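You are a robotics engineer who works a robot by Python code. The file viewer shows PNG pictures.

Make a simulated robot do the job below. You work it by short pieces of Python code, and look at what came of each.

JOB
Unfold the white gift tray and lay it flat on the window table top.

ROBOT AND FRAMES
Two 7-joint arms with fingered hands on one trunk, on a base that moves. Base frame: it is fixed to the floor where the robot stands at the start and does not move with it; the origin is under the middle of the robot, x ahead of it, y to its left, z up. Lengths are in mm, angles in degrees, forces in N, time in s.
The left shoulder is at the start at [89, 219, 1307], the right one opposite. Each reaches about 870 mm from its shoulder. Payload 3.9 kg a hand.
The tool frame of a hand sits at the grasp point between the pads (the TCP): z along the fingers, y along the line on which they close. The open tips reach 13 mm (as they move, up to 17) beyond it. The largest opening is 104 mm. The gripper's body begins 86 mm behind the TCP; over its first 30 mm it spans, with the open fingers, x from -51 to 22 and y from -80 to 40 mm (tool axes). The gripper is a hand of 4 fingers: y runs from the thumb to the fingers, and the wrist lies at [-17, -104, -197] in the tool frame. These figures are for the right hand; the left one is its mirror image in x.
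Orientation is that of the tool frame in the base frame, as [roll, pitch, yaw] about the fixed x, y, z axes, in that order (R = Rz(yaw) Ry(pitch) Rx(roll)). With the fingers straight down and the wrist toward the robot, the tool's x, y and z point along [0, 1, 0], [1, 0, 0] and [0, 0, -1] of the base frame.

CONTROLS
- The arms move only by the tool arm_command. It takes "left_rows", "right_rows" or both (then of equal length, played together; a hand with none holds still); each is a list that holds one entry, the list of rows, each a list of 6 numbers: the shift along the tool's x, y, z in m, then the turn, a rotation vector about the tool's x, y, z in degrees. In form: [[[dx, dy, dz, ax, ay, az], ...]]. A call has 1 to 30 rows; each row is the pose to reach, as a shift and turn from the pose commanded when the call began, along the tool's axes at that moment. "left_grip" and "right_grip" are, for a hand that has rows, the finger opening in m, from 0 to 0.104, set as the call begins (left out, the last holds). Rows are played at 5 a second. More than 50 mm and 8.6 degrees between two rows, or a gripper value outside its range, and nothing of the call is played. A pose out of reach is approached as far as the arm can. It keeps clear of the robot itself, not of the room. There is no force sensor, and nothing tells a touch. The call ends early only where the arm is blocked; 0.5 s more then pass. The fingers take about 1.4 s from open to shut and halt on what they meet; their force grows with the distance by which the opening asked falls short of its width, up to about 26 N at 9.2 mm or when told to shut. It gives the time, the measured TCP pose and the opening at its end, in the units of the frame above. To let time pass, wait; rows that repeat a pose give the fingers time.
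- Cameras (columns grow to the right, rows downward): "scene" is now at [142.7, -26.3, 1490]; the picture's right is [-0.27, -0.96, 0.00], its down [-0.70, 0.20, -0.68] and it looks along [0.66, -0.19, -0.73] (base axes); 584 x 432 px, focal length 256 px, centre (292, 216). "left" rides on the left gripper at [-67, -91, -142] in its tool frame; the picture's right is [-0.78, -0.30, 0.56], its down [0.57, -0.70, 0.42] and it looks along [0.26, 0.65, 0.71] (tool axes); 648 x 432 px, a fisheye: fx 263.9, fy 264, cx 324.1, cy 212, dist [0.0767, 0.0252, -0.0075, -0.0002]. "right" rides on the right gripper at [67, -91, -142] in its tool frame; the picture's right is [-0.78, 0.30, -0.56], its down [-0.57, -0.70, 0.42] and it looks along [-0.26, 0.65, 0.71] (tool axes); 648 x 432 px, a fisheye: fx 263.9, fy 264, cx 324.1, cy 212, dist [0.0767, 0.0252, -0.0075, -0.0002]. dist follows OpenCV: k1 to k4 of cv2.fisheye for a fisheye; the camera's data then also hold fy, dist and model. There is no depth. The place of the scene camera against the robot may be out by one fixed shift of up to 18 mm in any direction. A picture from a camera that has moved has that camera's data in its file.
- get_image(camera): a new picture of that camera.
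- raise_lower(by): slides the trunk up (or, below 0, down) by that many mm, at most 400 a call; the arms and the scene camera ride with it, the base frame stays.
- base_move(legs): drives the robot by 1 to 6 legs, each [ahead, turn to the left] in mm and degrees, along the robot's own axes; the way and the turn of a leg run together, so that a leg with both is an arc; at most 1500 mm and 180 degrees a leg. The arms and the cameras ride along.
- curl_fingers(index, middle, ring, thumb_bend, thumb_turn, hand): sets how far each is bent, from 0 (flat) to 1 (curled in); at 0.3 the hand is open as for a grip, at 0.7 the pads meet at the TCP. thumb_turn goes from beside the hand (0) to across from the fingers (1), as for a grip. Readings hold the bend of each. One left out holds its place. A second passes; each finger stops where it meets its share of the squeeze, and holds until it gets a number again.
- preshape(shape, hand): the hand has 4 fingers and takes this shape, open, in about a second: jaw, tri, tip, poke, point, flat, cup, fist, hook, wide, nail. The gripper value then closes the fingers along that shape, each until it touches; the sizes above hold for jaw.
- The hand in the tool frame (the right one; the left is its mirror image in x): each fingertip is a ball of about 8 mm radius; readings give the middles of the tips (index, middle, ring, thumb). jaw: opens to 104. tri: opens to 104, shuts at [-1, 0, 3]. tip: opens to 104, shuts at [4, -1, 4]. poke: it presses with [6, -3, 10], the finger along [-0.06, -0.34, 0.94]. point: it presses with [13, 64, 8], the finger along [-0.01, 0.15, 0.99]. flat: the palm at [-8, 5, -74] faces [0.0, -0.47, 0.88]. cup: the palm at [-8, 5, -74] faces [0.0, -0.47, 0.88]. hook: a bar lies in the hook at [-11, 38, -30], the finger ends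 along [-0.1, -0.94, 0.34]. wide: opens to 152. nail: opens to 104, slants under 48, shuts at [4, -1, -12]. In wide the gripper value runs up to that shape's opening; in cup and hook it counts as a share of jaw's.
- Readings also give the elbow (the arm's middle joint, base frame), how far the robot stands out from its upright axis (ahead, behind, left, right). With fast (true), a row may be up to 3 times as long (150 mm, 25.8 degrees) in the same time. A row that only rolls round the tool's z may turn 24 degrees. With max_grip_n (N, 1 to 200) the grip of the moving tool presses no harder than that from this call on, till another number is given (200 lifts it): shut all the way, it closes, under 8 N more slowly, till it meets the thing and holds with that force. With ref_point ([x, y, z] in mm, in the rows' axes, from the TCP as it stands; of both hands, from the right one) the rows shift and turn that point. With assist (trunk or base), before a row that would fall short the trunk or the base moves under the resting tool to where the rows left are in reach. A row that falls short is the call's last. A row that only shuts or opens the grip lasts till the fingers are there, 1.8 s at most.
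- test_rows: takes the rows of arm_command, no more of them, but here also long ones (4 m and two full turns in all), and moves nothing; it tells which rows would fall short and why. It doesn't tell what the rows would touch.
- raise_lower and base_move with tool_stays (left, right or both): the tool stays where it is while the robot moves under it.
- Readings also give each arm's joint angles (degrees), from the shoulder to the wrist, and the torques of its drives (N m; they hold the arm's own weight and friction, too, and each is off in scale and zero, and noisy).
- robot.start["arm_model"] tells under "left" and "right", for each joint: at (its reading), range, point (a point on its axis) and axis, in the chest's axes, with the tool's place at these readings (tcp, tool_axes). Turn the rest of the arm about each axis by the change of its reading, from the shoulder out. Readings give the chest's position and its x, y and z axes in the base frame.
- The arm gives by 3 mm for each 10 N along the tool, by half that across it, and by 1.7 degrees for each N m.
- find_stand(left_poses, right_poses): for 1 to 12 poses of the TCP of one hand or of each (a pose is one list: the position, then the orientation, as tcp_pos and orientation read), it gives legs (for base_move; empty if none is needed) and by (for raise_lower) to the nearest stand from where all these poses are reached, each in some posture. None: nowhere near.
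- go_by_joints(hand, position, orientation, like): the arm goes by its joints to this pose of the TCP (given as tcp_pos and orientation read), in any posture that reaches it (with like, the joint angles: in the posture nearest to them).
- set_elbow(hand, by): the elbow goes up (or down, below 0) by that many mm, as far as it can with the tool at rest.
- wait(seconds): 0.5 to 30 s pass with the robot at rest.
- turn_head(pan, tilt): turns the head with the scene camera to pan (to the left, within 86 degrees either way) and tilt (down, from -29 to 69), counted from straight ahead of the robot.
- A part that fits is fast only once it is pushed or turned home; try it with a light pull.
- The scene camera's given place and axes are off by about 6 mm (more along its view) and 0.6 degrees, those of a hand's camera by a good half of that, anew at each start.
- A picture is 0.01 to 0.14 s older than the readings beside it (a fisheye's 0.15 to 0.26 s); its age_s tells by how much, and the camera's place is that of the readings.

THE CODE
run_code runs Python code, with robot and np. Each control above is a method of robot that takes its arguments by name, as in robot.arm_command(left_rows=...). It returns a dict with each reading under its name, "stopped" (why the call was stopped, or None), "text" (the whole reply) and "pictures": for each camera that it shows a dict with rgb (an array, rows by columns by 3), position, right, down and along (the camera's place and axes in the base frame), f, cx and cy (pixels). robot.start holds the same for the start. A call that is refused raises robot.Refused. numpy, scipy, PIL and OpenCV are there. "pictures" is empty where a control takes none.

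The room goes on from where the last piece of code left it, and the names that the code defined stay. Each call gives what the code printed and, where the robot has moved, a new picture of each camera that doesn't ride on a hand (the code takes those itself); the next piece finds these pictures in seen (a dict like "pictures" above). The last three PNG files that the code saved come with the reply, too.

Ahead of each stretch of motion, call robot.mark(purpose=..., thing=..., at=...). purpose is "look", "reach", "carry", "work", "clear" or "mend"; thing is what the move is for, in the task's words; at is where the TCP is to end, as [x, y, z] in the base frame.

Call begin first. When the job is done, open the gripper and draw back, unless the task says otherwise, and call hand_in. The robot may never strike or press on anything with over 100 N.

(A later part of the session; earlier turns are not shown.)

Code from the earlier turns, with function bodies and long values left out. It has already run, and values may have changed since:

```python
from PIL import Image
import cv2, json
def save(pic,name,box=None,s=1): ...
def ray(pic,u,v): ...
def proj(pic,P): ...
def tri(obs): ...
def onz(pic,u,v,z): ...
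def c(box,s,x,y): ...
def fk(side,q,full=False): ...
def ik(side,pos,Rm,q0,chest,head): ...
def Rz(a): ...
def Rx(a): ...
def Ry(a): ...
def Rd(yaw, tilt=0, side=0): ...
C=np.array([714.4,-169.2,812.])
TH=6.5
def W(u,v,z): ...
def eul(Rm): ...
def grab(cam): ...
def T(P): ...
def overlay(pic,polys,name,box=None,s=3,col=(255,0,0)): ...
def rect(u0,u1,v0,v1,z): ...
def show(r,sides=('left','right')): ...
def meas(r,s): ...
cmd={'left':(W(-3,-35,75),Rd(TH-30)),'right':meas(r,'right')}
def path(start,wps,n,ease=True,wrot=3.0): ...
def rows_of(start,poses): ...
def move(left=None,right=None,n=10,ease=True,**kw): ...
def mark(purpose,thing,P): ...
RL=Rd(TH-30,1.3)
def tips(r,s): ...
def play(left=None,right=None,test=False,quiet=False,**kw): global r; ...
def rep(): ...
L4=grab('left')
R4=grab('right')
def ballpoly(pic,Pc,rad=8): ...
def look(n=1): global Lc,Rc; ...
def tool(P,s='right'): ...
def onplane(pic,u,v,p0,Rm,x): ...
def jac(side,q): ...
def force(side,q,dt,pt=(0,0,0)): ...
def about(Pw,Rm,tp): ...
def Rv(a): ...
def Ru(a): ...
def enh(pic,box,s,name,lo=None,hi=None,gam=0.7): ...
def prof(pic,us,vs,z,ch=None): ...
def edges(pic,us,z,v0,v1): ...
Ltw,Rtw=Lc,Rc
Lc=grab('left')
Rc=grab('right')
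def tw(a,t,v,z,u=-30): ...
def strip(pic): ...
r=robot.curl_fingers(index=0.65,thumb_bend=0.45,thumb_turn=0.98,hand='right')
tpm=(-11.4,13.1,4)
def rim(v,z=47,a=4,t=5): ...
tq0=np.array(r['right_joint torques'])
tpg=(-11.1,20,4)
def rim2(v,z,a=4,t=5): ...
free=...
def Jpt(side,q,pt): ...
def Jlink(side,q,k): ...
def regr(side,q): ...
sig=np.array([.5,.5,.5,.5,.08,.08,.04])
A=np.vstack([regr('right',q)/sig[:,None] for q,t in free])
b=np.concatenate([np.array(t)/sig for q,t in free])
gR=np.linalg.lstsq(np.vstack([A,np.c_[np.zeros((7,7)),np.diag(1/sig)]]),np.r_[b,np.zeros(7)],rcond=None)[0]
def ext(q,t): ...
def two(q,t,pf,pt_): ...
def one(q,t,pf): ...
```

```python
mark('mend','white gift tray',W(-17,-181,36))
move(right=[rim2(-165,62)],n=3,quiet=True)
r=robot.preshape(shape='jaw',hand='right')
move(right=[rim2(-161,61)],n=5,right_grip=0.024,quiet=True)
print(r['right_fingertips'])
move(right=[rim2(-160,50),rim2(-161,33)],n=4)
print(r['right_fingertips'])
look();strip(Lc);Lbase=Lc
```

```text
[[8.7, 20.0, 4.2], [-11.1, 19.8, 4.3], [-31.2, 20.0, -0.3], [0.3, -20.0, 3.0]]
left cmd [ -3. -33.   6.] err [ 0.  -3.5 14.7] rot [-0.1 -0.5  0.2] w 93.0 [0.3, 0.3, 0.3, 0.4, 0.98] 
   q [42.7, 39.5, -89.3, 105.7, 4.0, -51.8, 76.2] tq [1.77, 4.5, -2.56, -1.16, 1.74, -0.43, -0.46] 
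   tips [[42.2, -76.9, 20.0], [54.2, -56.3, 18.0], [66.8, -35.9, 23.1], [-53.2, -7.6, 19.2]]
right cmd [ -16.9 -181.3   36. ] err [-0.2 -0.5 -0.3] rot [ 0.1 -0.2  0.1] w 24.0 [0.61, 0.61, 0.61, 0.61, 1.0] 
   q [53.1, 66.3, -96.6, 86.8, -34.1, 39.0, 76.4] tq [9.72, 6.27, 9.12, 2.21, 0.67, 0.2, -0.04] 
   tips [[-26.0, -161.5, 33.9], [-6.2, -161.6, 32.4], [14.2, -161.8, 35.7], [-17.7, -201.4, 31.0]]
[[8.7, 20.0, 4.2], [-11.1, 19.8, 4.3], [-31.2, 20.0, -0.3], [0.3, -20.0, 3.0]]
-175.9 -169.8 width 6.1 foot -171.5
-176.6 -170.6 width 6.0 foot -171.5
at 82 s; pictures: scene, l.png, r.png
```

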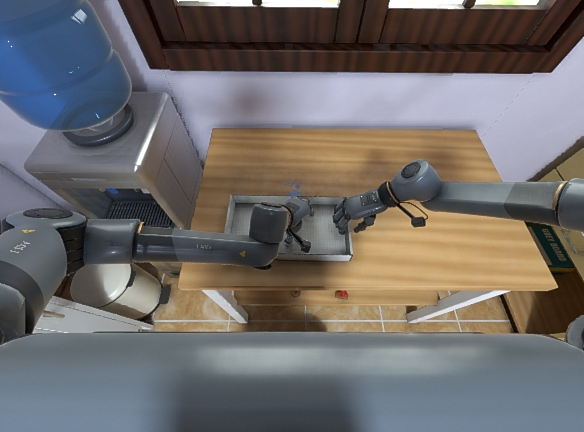

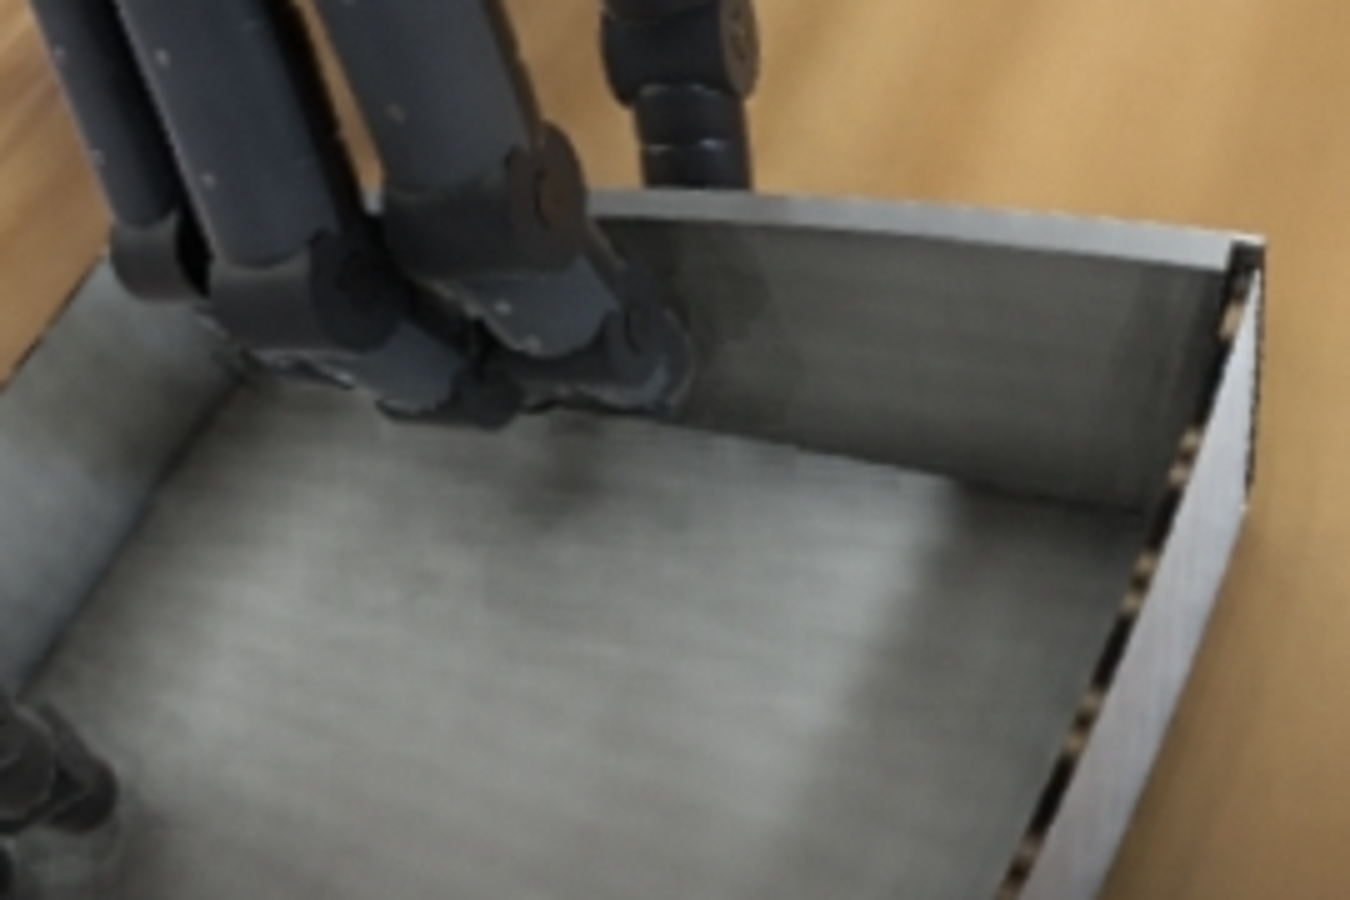

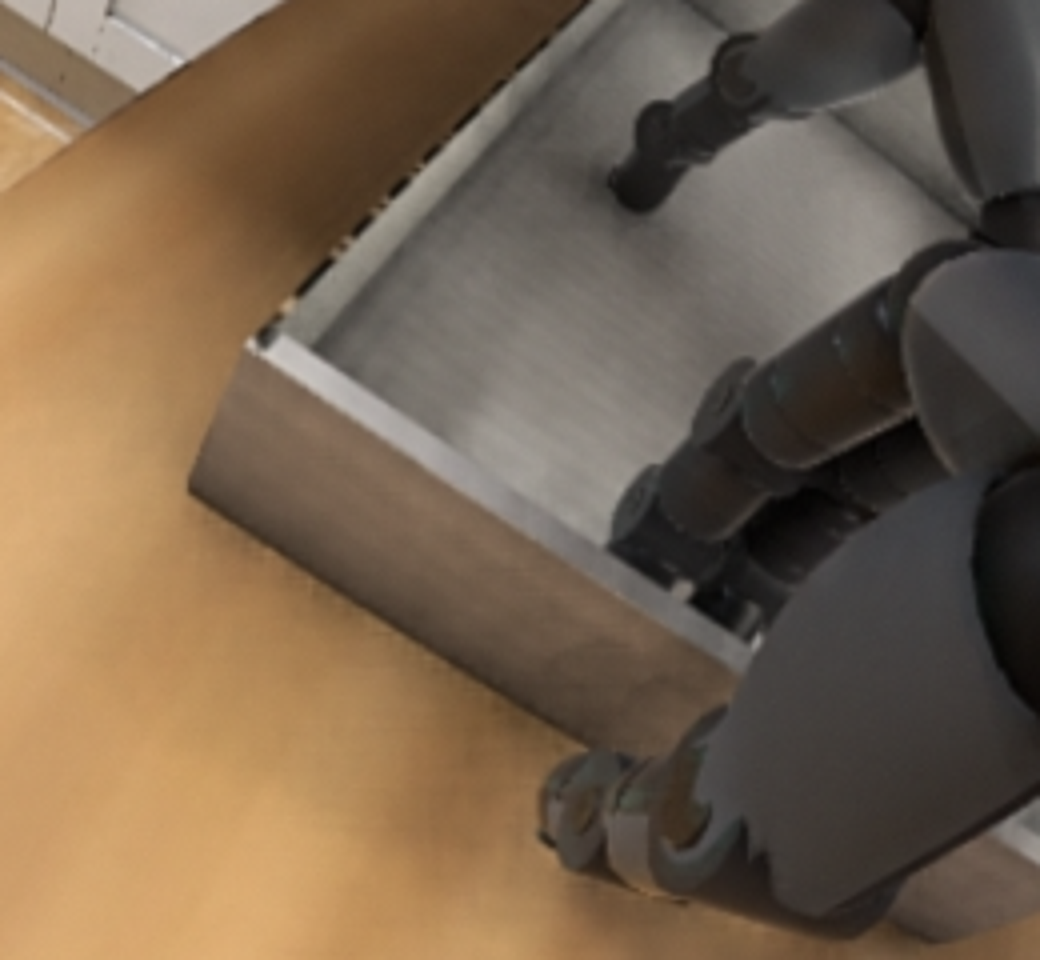

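```python
mark('work','white gift tray',rim2(-174,52)[0])
move(right=[rim2(-166,31),rim2(-173,37)],n=4)
print(one(r['right_joint angles'],r['right_joint torques'],(-11,13,4))[0])
La=grab('left');save(La,'la.png',(300,40,570,220),5);strip(La)
move(right=[rim2(-174.5,52)],n=5)
print(one(r['right_joint angles'],r['right_joint torques'],(-11,13,4))[0])
look();strip(Lc)
```

```text
left cmd [ -3. -33.   6.] err [ 0.5 -3.8 14.7] rot [-0.2 -0.3 -0. ] w 93.8 [0.3, 0.3, 0.3, 0.4, 0.98] 
   q [42.8, 39.4, -89.3, 105.7, 4.1, -51.7, 76.2] tq [2.3, 5.13, -3.17, -2.13, 2.06, -0.99, -0.66] 
   tips [[42.5, -77.3, 20.0], [54.1, -57.0, 18.3], [67.3, -36.4, 22.9], [-54.2, -7.8, 17.2]]
right cmd [ -16.9 -193.3   40. ] err [-1.4  4.5  0.2] rot [-0.   0.   0.3] w 25.0 [0.57, 0.58, 0.59, 0.6, 1.0] 
   q [52.9, 67.8, -96.2, 87.3, -33.9, 40.1, 75.7] tq [9.39, 9.8, 7.6, -1.76, 0.37, 0.62, 0.03] 
   tips [[-27.1, -165.1, 37.8], [-7.7, -165.3, 36.8], [13.2, -165.7, 39.1], [-18.6, -210.0, 35.0]]
[-1.8 -7.8  4.3]
-174.5 -168.5 width 6.0 foot -171.2
-175.2 -169.3 width 5.9 foot -171.2
left cmd [ -3. -33.   6.] err [-1.8 -5.6 14.7] rot [-0.3 -0.2 -0.1] w 92.2 [0.3, 0.29, 0.3, 0.4, 0.98] 
   q [42.8, 39.3, -89.3, 105.6, 4.4, -51.6, 76.2] tq [2.13, 6.48, -2.77, -2.91, 1.78, -1.52, -0.75] 
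   tips [[40.1, -79.2, 19.9], [53.0, -59.7, 18.4], [65.0, -38.4, 22.7], [-55.8, -10.4, 18.4]]
right cmd [ -16.9 -194.8   55. ] err [0.1 3.  2.1] rot [ 0.3 -0.3  0.2] w 25.7 [0.64, 0.62, 0.62, 0.61, 1.0] 
   q [54.3, 69.9, -96.0, 89.5, -34.3, 40.8, 77.0] tq [7.76, 9.19, 5.7, -2.42, -0.22, -0.17, -0.19] 
   tips [[-25.2, -174.1, 56.8], [-5.9, -171.7, 55.5], [14.2, -172.6, 56.6], [-17.2, -212.9, 51.8]]
[ 0.4 -6.5 -3.9]
-178.0 -172.1 width 5.9 foot -174.0
-178.7 -173.0 width 5.7 foot -174.0
at 87 s; pictures: scene, la.png, l.png, r.png
```

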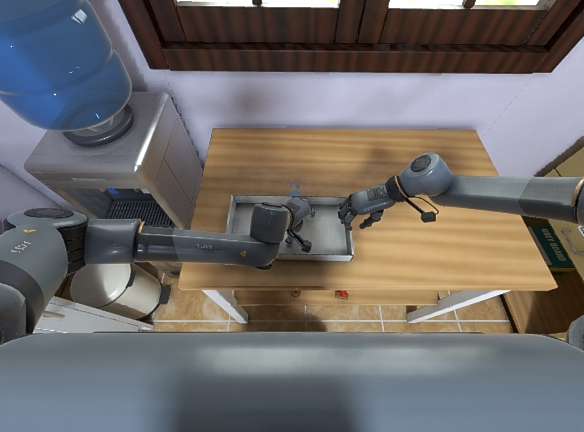

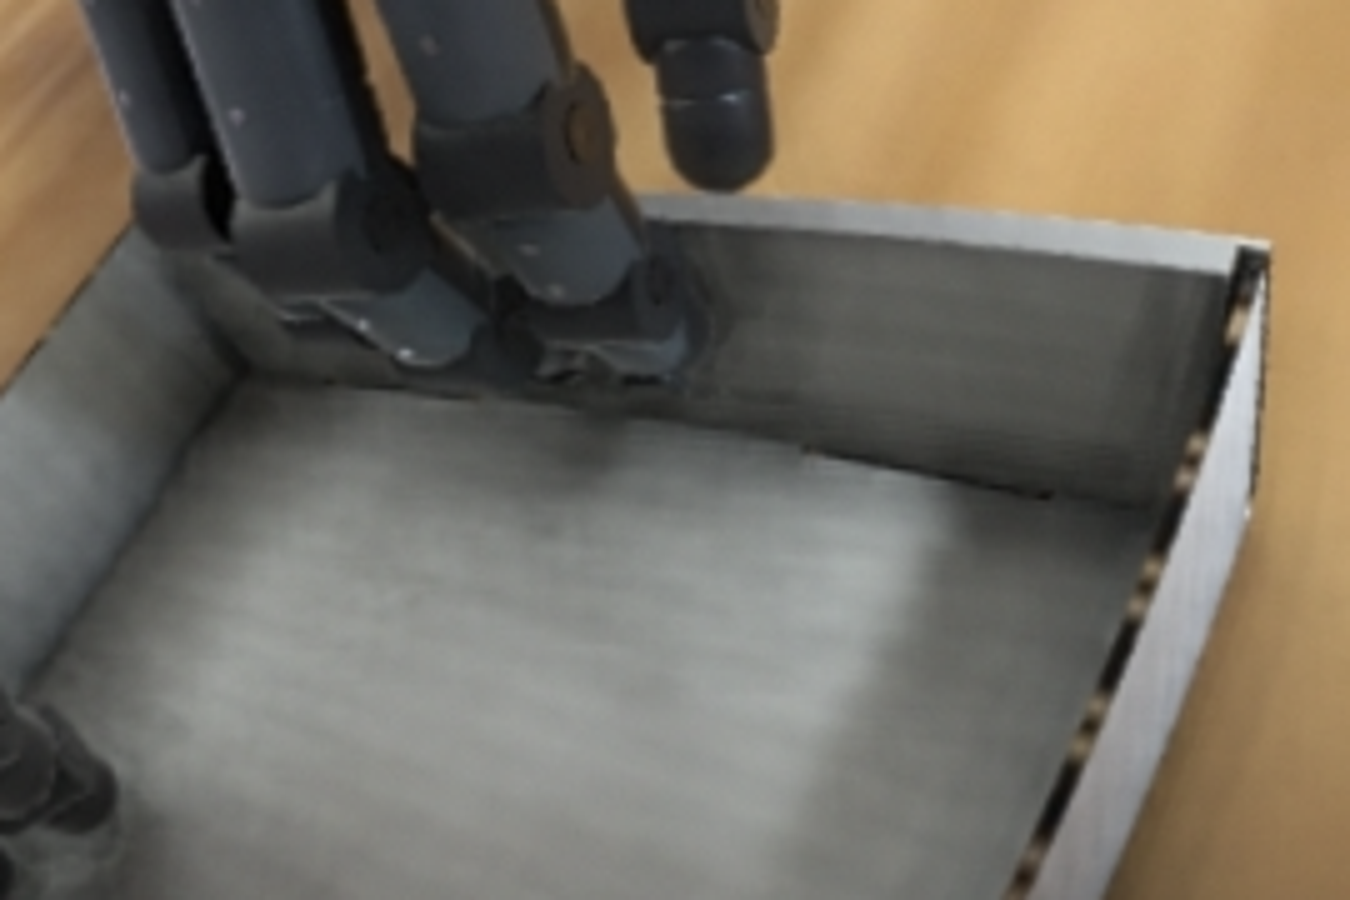

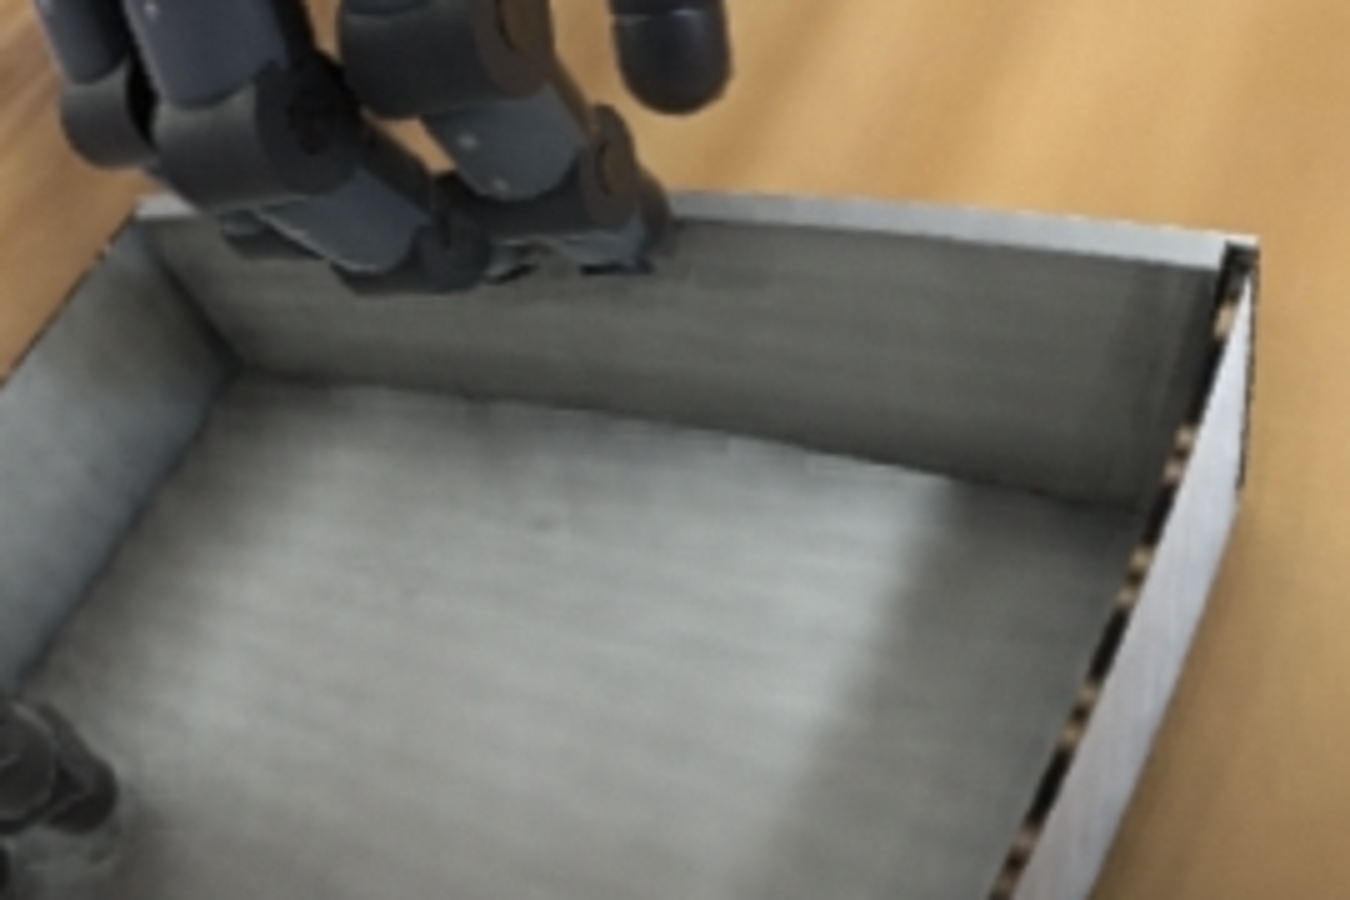

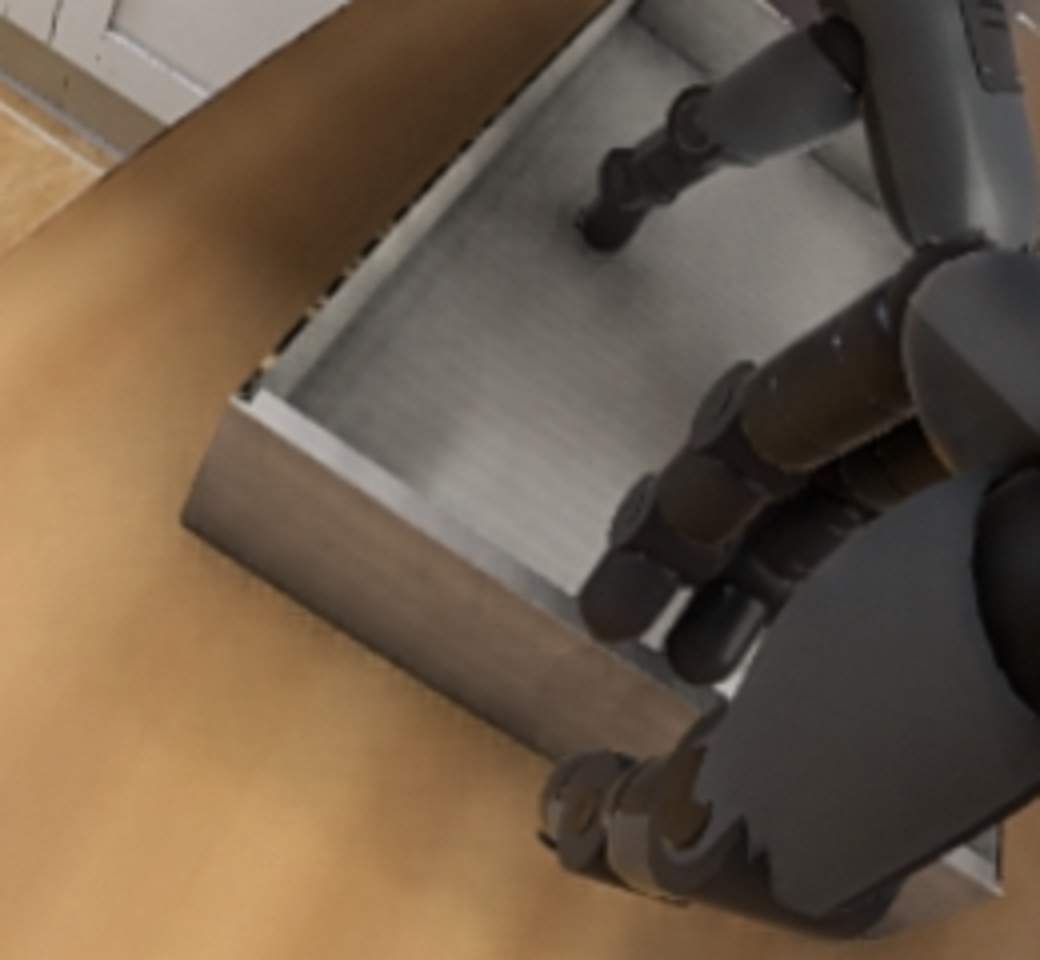

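```python
def stroke(vc,press=9,top=48.5,low=31):
    return [rim2(vc+3,top-3),rim2(vc+4,low+3),rim2(vc+1,low-1),rim2(vc-press*0.6,low+2),rim2(vc-press,low+7),rim2(vc-press,low+12),rim2(vc-press,top-2),rim2(vc-press,top),rim2(vc-press*0.4,top)]
mark('work','white gift tray',rim2(-176,48)[0])
play(right=[rim2(-166,53),rim2(-162,50)]+stroke(-167)+stroke(-167)[:-1],quiet=True)
La=grab('left');strip(La)
play(right=stroke(-167)[-1:]+stroke(-167)+stroke(-167)[:-1])
print(one(r['right_joint angles'],r['right_joint torques'],(-11,13,4))[0])
look();strip(Lc)
```

```text
-177.7 -171.9 width 5.8 foot -173.9
-178.3 -172.8 width 5.5 foot -173.9
left cmd [ -3. -33.   6.] err [-0.2 -6.1 14.8] rot [-0.6 -0.5  0. ] w 94.5 [0.3, 0.31, 0.3, 0.38, 0.98] 
   q [42.7, 39.3, -89.2, 105.7, 4.0, -51.6, 76.2] tq [1.86, 8.42, -2.83, -3.26, 2.02, -1.94, -0.82] 
   tips [[41.8, -79.6, 20.4], [53.8, -59.5, 18.3], [66.5, -38.7, 23.1], [-52.8, -10.4, 17.4]]
right cmd [ -16.9 -196.3   51.5] err [-1.   5.4 -1.9] rot [-0.   0.   0.3] w 25.1 [0.59, 0.59, 0.6, 0.6, 1.0] 
   q [54.2, 69.2, -96.8, 88.9, -33.8, 40.4, 76.4] tq [9.83, 10.52, 8.44, -2.63, 0.43, 0.28, -0.06] 
   tips [[-26.6, -170.3, 48.2], [-7.5, -170.1, 47.1], [12.8, -169.5, 49.1], [-18.3, -212.1, 44.4]]
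[-0.2 -8.7  4.5]
-180.4 -174.6 width 5.8 foot -176.3
-181.1 -175.5 width 5.6 foot -176.3
at 98 s; pictures: scene, l.png, r.png
```

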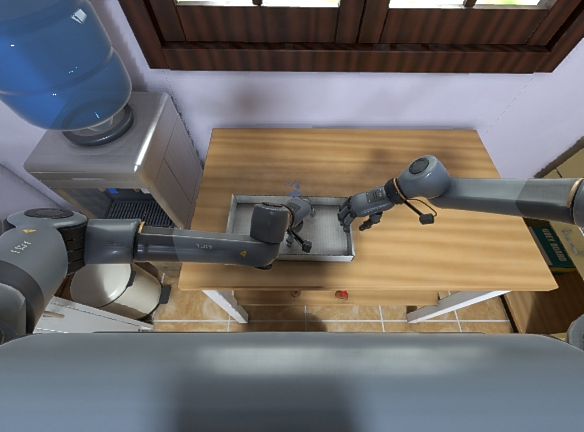

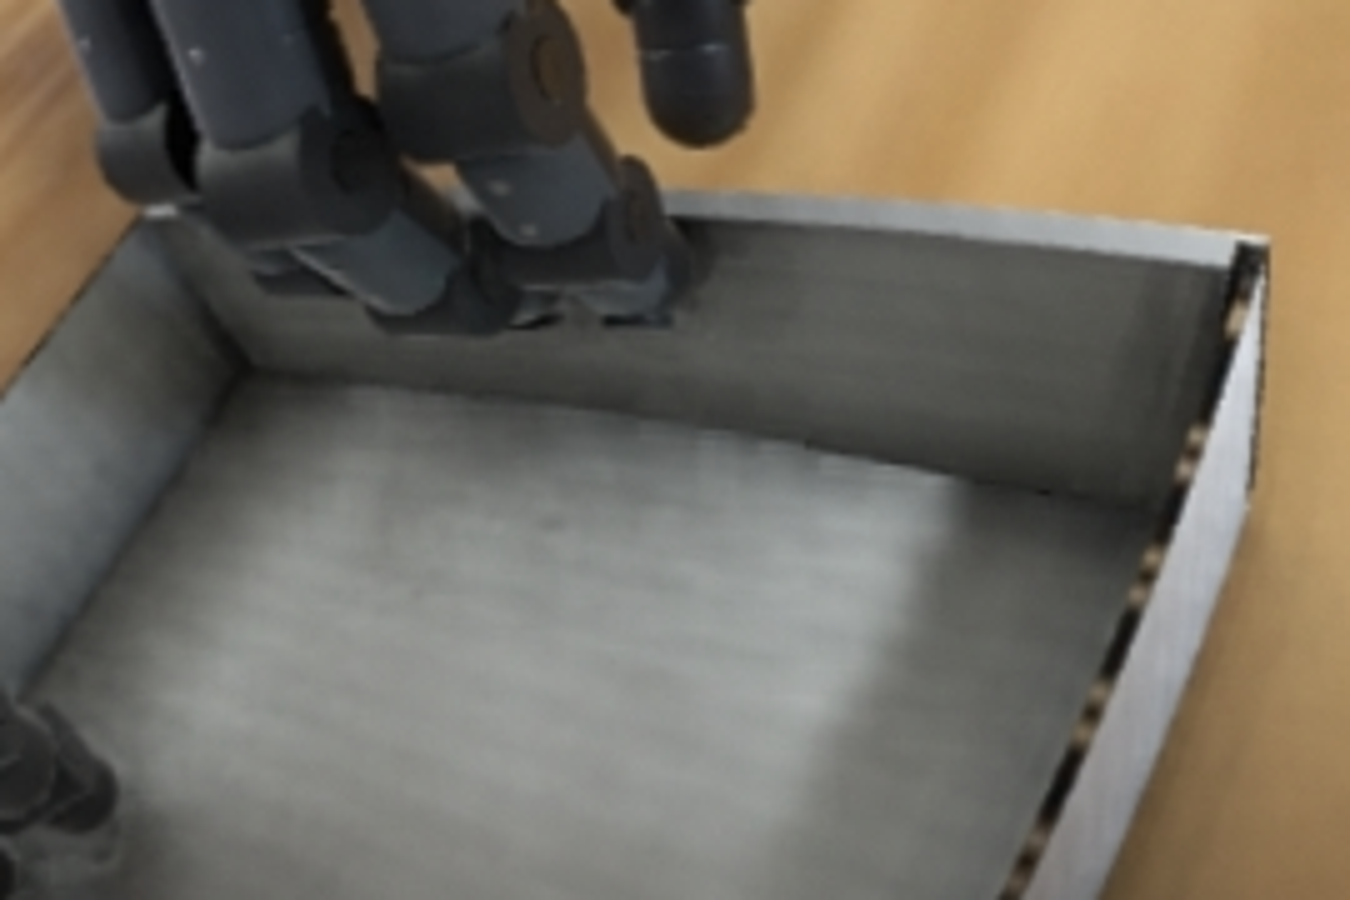

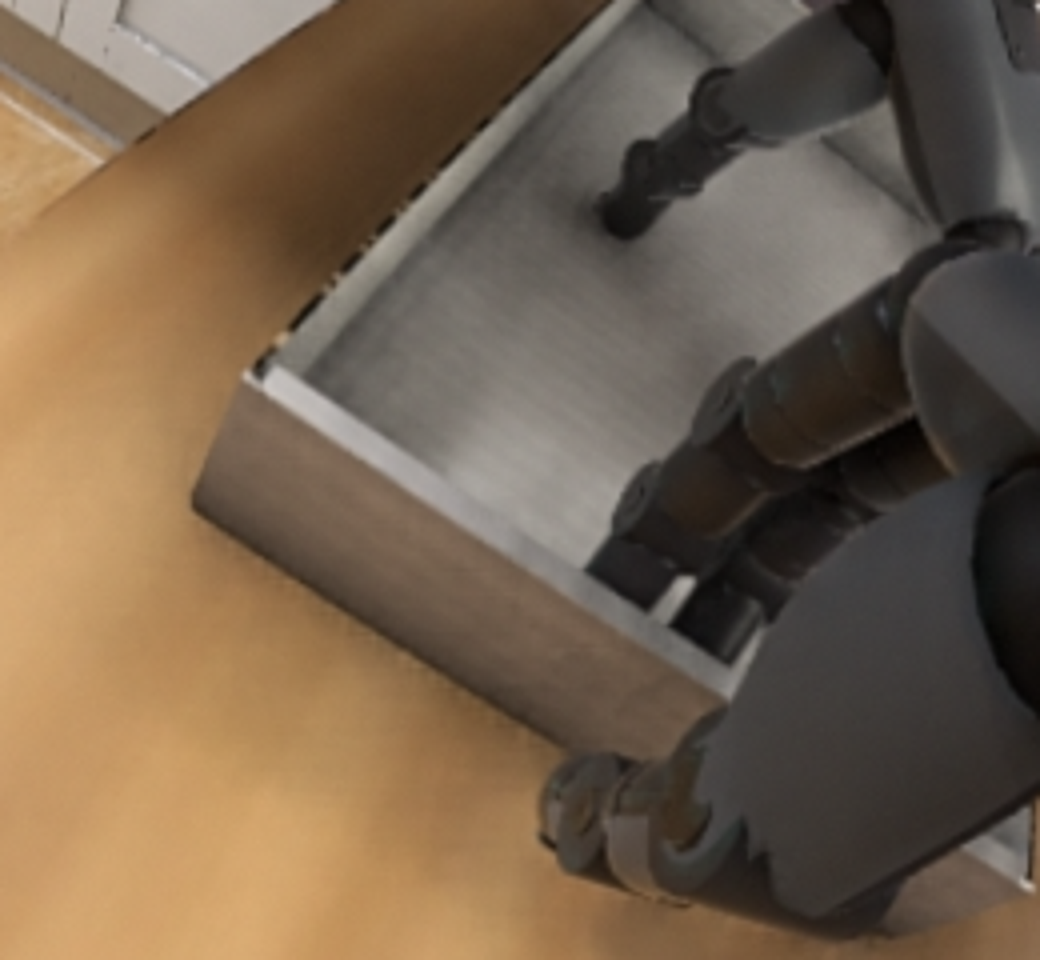

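```python
import matplotlib; matplotlib.use('Agg'); import matplotlib.pyplot as plt
fig,ax=plt.subplots(2,1,figsize=(12,9))
for nm,pic in (('R4',R4),('Rc',Rc)):
    us=np.arange(-85,-55,1.);a,b=edges(pic,us,49,-190,-155)
    vs=np.arange(a-4,a+14,0.1);p_=prof(pic,us,vs,49);ax[0].plot(vs-a,p_,label=nm)
    print(nm,a,b,T(pic['position']))
for nm,pic in (('L4',L4),('Ltw',Ltw),('Lbase',Lbase),('La',La),('Lc',Lc)):
    us=np.arange(-80,-60,1.);a,b=edges(pic,us,49,-190,-155)
    vs=np.arange(a-4,a+14,0.1);p_=prof(pic,us,vs,49);ax[1].plot(vs-a,p_,label=nm)
ax[0].legend();ax[1].legend();ax[0].grid();ax[1].grid();plt.savefig('a.png')
enh(Lc,(445,105,545,155),13,'b.png');enh(Rc,(215,165,275,225),15,'c.png')
```

```text
Traceback (most recent call last):
  File "code43", line 2, in <module>
    import matplotlib; matplotlib.use('Agg'); import matplotlib.pyplot as plt
    ^^^^^^^^^^^^^^^^^
ModuleNotFoundError: No module named 'matplotlib'
at 98 s; pictures: none, as the robot has not moved
```

```python
def rectify(pic,u0,u1,v0,v1,z,s=10):
    us=np.arange(u1,u0,-1/s);vs=np.arange(v1,v0,-1/s)
    U,V=np.meshgrid(us,vs,indexing='ij');P=C+np.stack([U,V,np.full_like(U,z)],-1)@Rz(TH).T
    d=P-pic['position'];x,y,zz=d@pic['right'],d@pic['down'],d@pic['along']
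    if pic.get('model')=='fisheye':
        rr=np.hypot(x,y);t=np.arctan2(rr,zz);k=pic['dist'];td=t*(1+k[0]*t**2+k[1]*t**4+k[2]*t**6+k[3]*t**8);x,y=x/rr*td,y/rr*td
    else: x,y=x/zz,y/zz
    return cv2.remap(np.asarray(pic['rgb']).astype(np.uint8),(pic['cx']+pic['f']*x).astype(np.float32),(pic['cy']+pic.get('fy',pic['f'])*y).astype(np.float32),cv2.INTER_CUBIC)
ims=[]
for nm,pic in (('R4',R4),('Rc',Rc),('L4',L4),('Ltw',Ltw),('Lbase',Lbase),('Lc',Lc)):
    us=np.arange(-88,-68,1.);a,b=edges(pic,us,49,-190,-155);print(nm,round(a,2),round(b,2),T(pic['position']))
    ims.append(rectify(pic,-104,-60,a-4,a+12,49,14)[:600,:220])
Image.fromarray(np.hstack(ims)).save('a.png')
enh(Lc,(445,105,545,155),13,'b.png');enh(Rc,(215,165,275,225),15,'c.png')
```

```text
R4 -167.8 -161.4 [ -84.9 -299.4  170.5]
Rc -176.7 -169.8 [ -74.5 -294.9  188. ]
L4 -170.3 -164.0 [-120.2  -45.2  156.9]
Ltw -176.4 -170.1 [-119.3  -48.9  158.4]
Lbase -175.9 -169.8 [-120.4  -47.5  158.8]
Lc -180.4 -174.6 [-120.3  -49.6  159.1]
at 98 s; pictures: a.png, b.png, c.png
```

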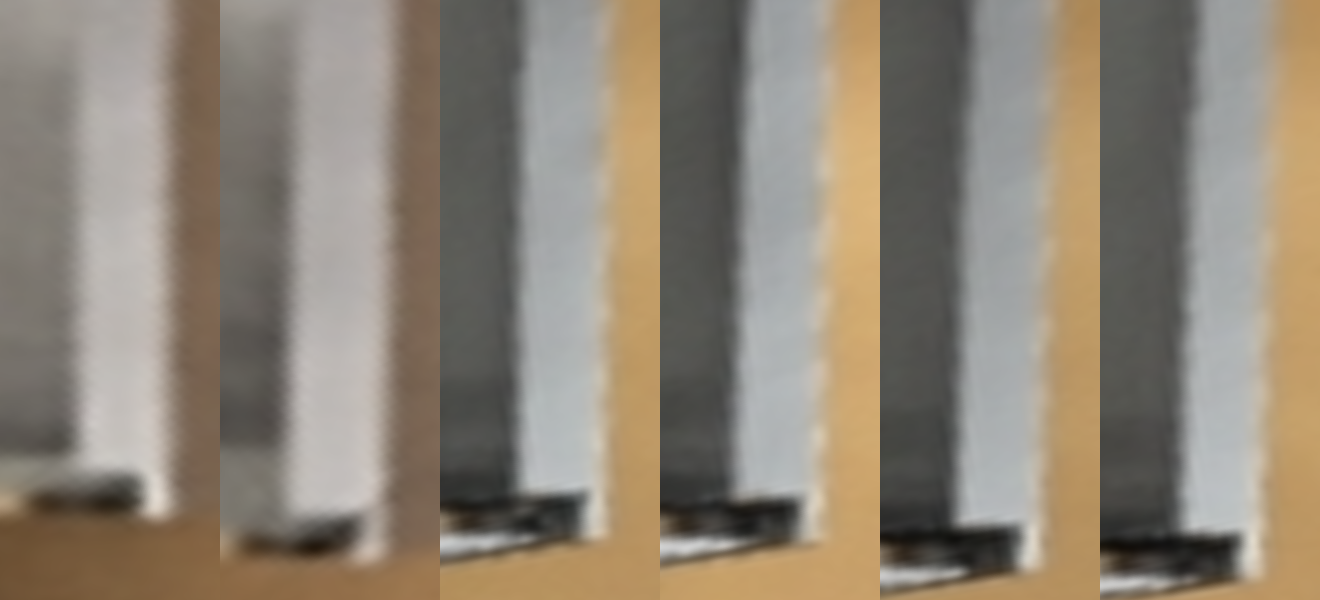

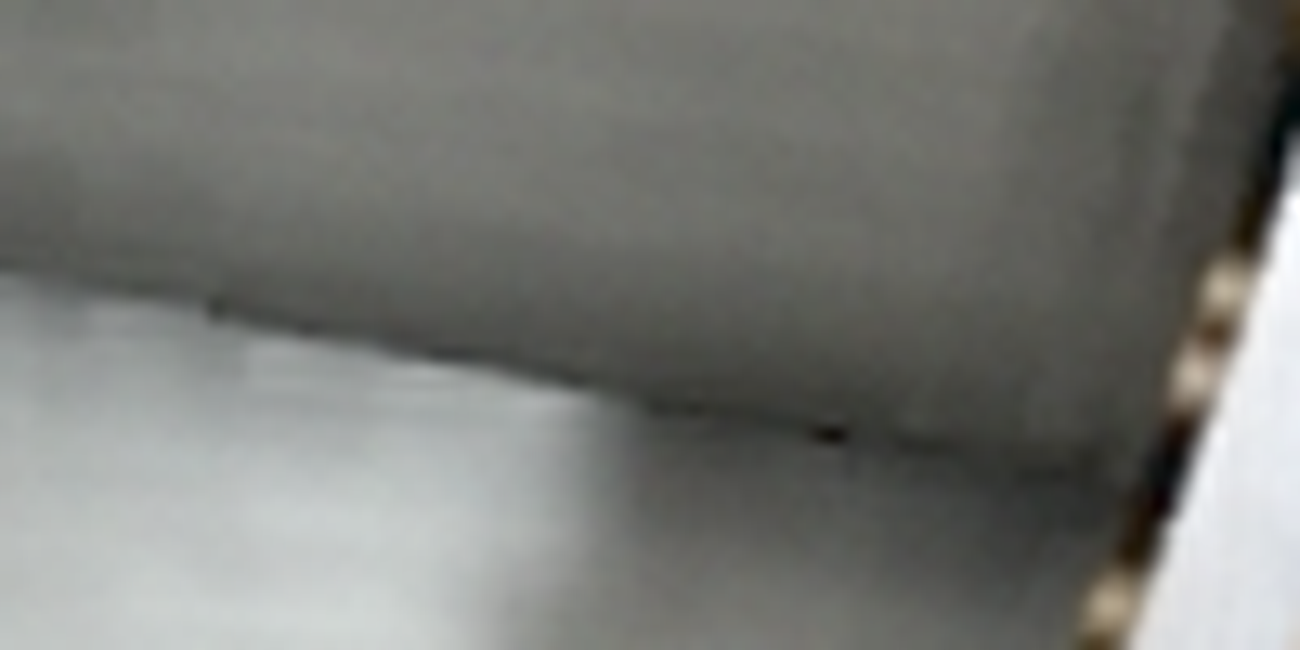

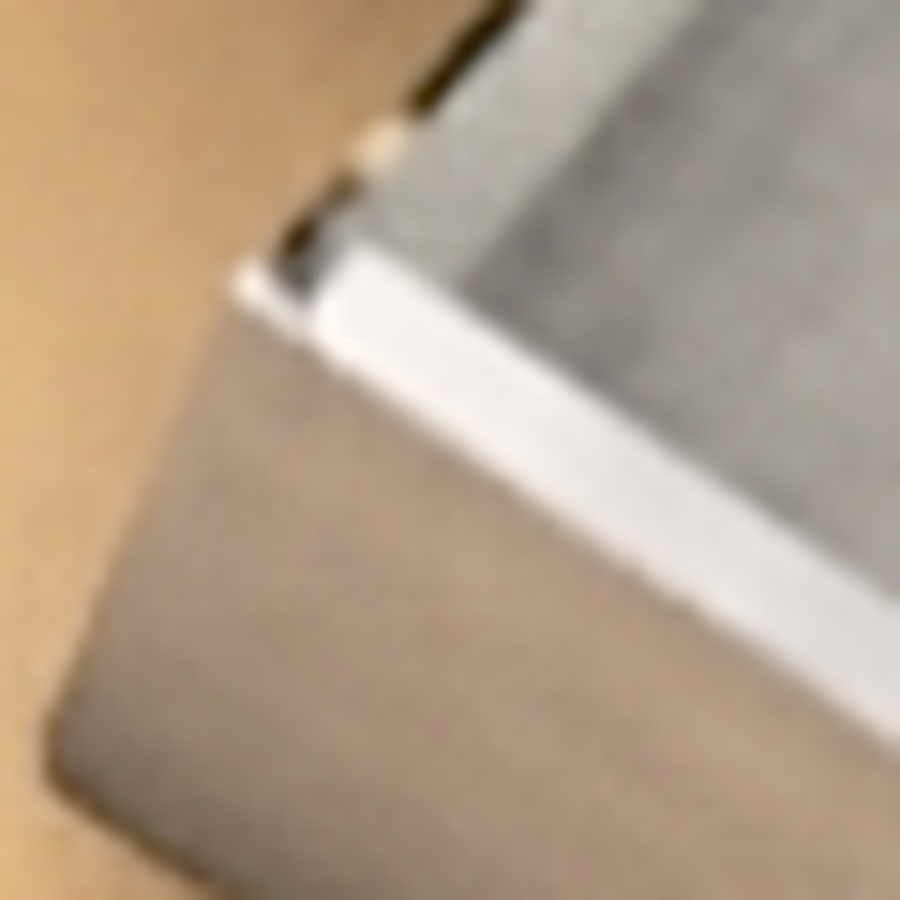

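```python
def sw(pic):
    o=[edges(pic,us,49,-200,-155) for us in (np.arange(-90,-70,1.),np.arange(-70,-50,1.))]
    return float(np.mean([b-a for a,b in o])),float(np.mean([a for a,b in o]))
mark('work','white gift tray',rim2(-180,50)[0])
for k in range(2):
    wd,a=sw(Lc);vc=a+180.75-169.3
    s_=stroke(vc,press=11,top=50)
    play(right=s_[-1:]+s_+s_[:-1],quiet=True)
    Lc=grab('left');print(vc,sw(Lc),sw(grab('right')),one(r['right_joint angles'],r['right_joint torques'],(-11,13,4))[0],tips(r,'right')[:3,2])
rep();look()
```

```text
-169.2500000000011 (5.649999999999679, -182.90000000000097) (7.149999999999594, -179.40000000000117) [ -1.2 -12.2   6.4] [48.2 48.4 49.9]
-171.45000000000098 (5.5499999999996845, -184.60000000000088) (7.049999999999599, -182.95000000000095) [ -0.5 -12.    6.1] [47.2 46.4 49.3]
left cmd [ -3. -33.   6.] err [-0.2 -4.6 14. ] rot [-0.6 -0.5 -0.1] w 93.7 [0.3, 0.31, 0.3, 0.39, 0.98] 
   q [42.6, 39.4, -89.2, 105.8, 3.8, -51.5, 76.2] tq [1.67, 7.48, -2.86, -3.85, 2.09, -1.97, -0.77] 
   tips [[41.8, -78.2, 19.6], [52.9, -57.9, 18.2], [66.6, -37.3, 22.3], [-53.1, -8.0, 17.6]]
right cmd [ -16.9 -202.7   53. ] err [ 0.6  5.9 -3.3] rot [-0.   0.1  0.3] w 24.7 [0.59, 0.59, 0.61, 0.6, 1.0] 
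   q [53.1, 69.8, -95.4, 88.2, -34.4, 41.7, 76.1] tq [9.92, 12.66, 8.57, -3.69, 0.26, 0.28, -0.05] 
   tips [[-25.7, -175.9, 47.2], [-6.1, -175.6, 46.4], [15.0, -176.2, 49.3], [-16.6, -218.1, 44.6]]
at 112 s; pictures: scene, l.png, r.png
```

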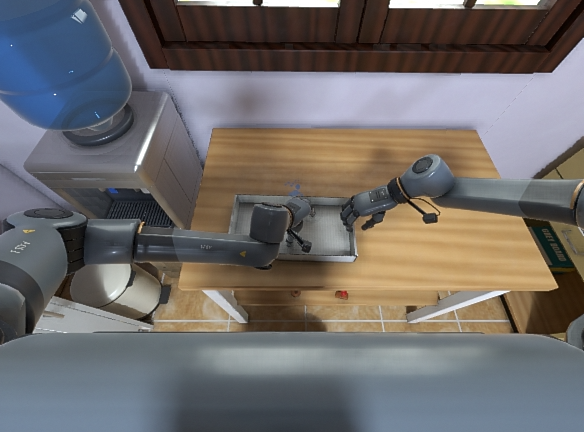

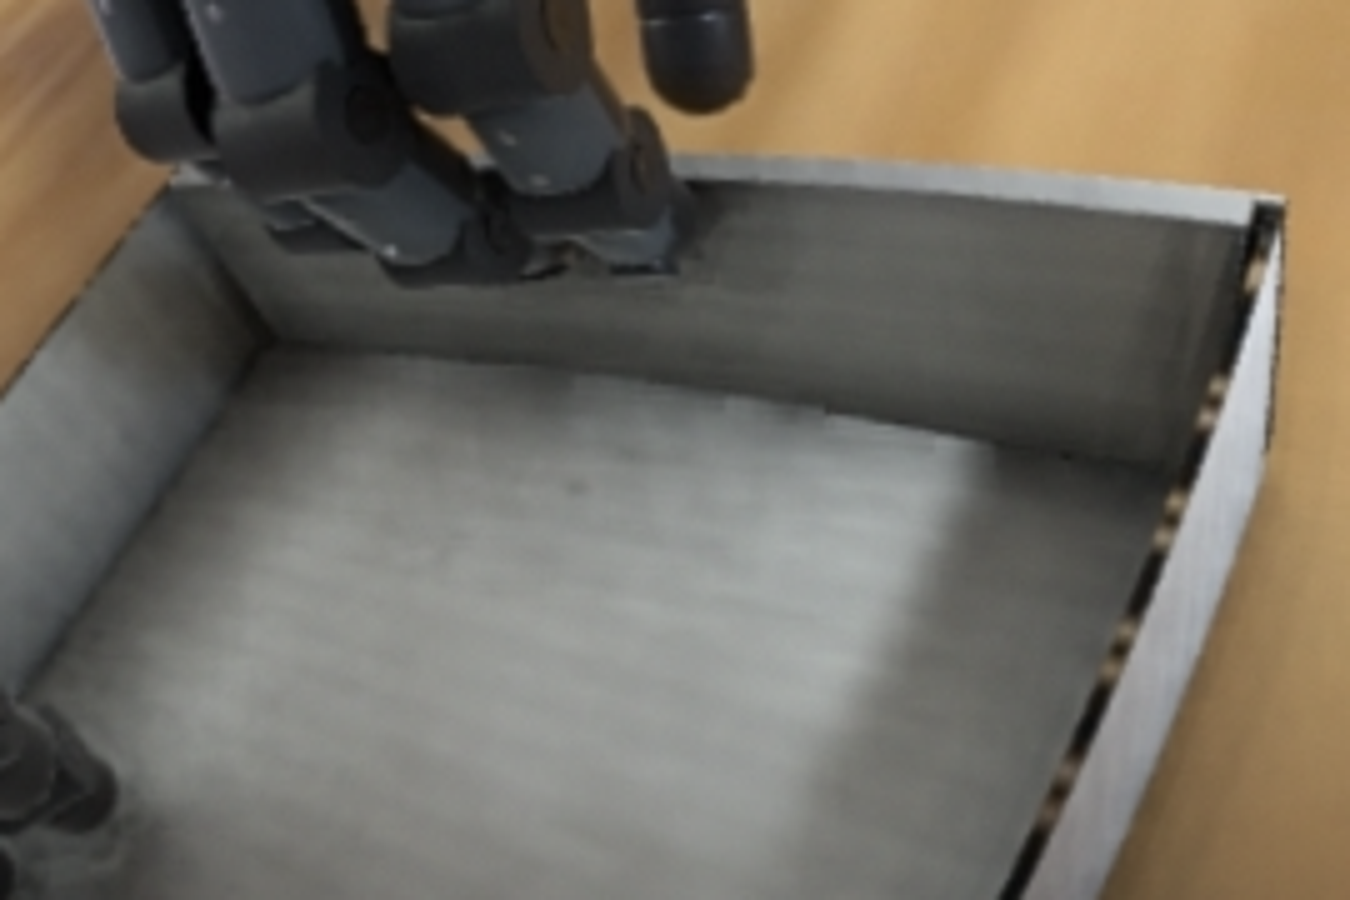

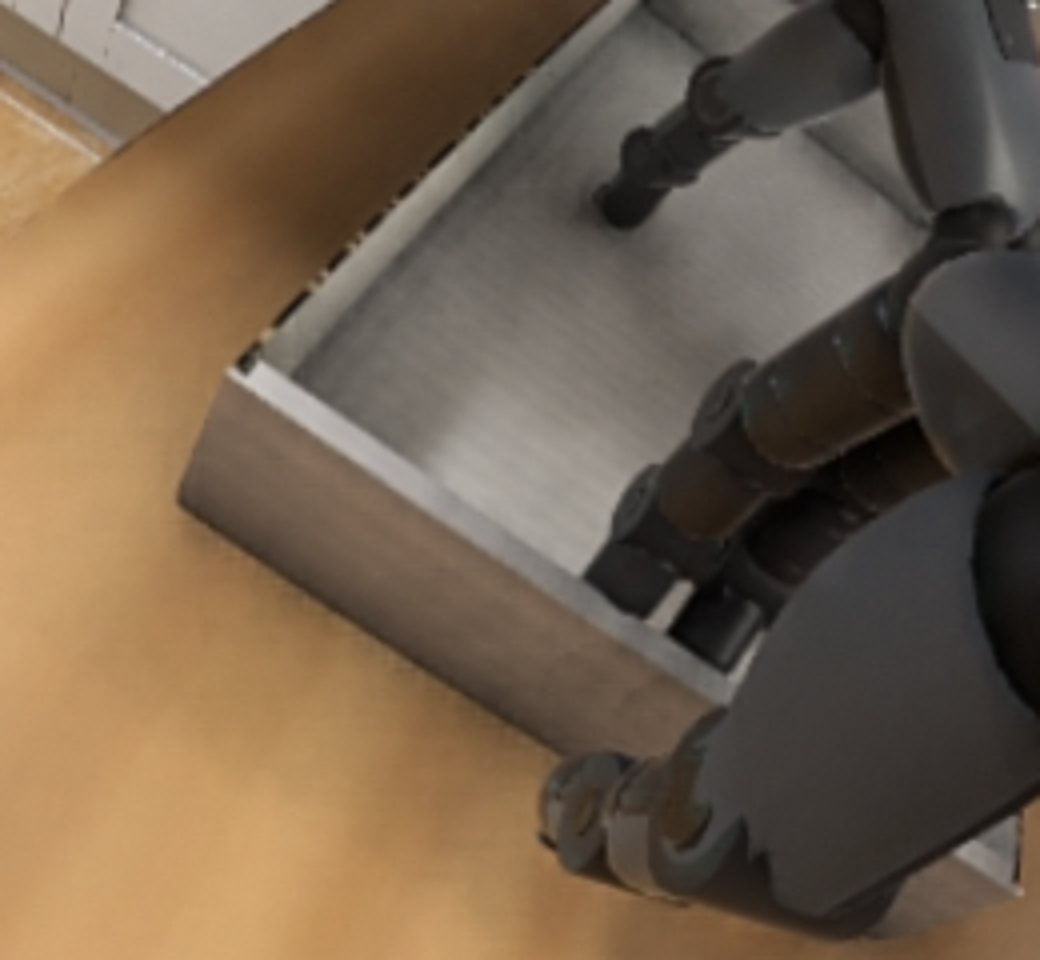

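```python
tpc=(-8,0,3)
def pin(v,z,t,a=6): return about(W(-9,v,z),Rv(a)@Rd(TH+90,t),tpc)
mark('work','white gift tray',pin(-185,50,10)[0])
move(left=[(W(-3,-36,3.5),RL)],right=[rim2(-171,47),pin(-185,43,10)],n=4,quiet=True)
play(right=[cmd['right']],right_grip=0.0,max_grip_n=200)
move(right=[pin(-185,50,10)],n=4)
print(one(r['right_joint angles'],r['right_joint torques'],(-4,0,3))[0])
look();print(sw(Lc),sw(Rc))
```

```text
left cmd [ -3.  -36.    3.5] err [-0.2 -3.9 15.8] rot [-0.1 -0.5  0.2] w 94.1 [0.3, 0.29, 0.3, 0.4, 0.98] 
   q [42.7, 38.9, -89.1, 105.3, 4.2, -52.1, 75.9] tq [1.44, 4.5, -3.91, -2.91, 2.38, -0.71, -0.51] 
   tips [[41.9, -80.3, 18.6], [55.3, -60.8, 17.9], [66.5, -39.3, 21.7], [-53.3, -10.5, 17.1]]
right cmd [ -16.6 -185.5   46.8] err [-0.3  1.3  0.7] rot [-0.2 -0.2  0.2] w 3.7 [0.71, 0.7, 0.7, 0.67, 1.0] 
   q [50.0, 67.3, -92.8, 85.4, -29.6, 44.2, 72.7] tq [9.47, 6.81, 9.21, 1.65, 0.87, 0.32, 0.06] 
   tips [[-24.0, -176.8, 45.7], [-6.2, -177.6, 43.2], [12.3, -177.5, 45.5], [-16.8, -194.8, 43.5]]
left cmd [ -3.  -36.    3.5] err [ 1.  -4.  16.8] rot [-0.  -0.2 -0.2] w 94.7 [0.3, 0.28, 0.3, 0.38, 0.97] 
   q [43.0, 38.9, -89.2, 105.3, 4.8, -51.9, 75.6] tq [1.12, 4.42, -4.29, -2.87, 2.41, -0.8, -0.49] 
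   tips [[42.8, -80.7, 19.3], [58.5, -62.8, 18.8], [67.7, -39.9, 22.3], [-53.1, -10.8, 18.2]]
right cmd [ -16.6 -185.5   53.8] err [ 0.   0.  -5.1] rot [-0.3 -0.1  0.2] w 1.4 [0.71, 0.7, 0.7, 0.67, 1.0] 
   q [50.1, 67.6, -92.9, 85.8, -29.8, 44.3, 73.0] tq [11.53, 8.52, 12.86, 1.61, 1.66, 0.85, 0.13] 
   tips [[-23.7, -178.0, 46.9], [-5.8, -178.8, 44.3], [12.6, -178.8, 46.6], [-16.5, -196.1, 44.7]]
[ 0.4 -2.6 10.4]
(5.749999999999673, -185.60000000000082) (6.949999999999605, -185.40000000000083)
at 117 s; pictures: scene, l.png, r.png
```

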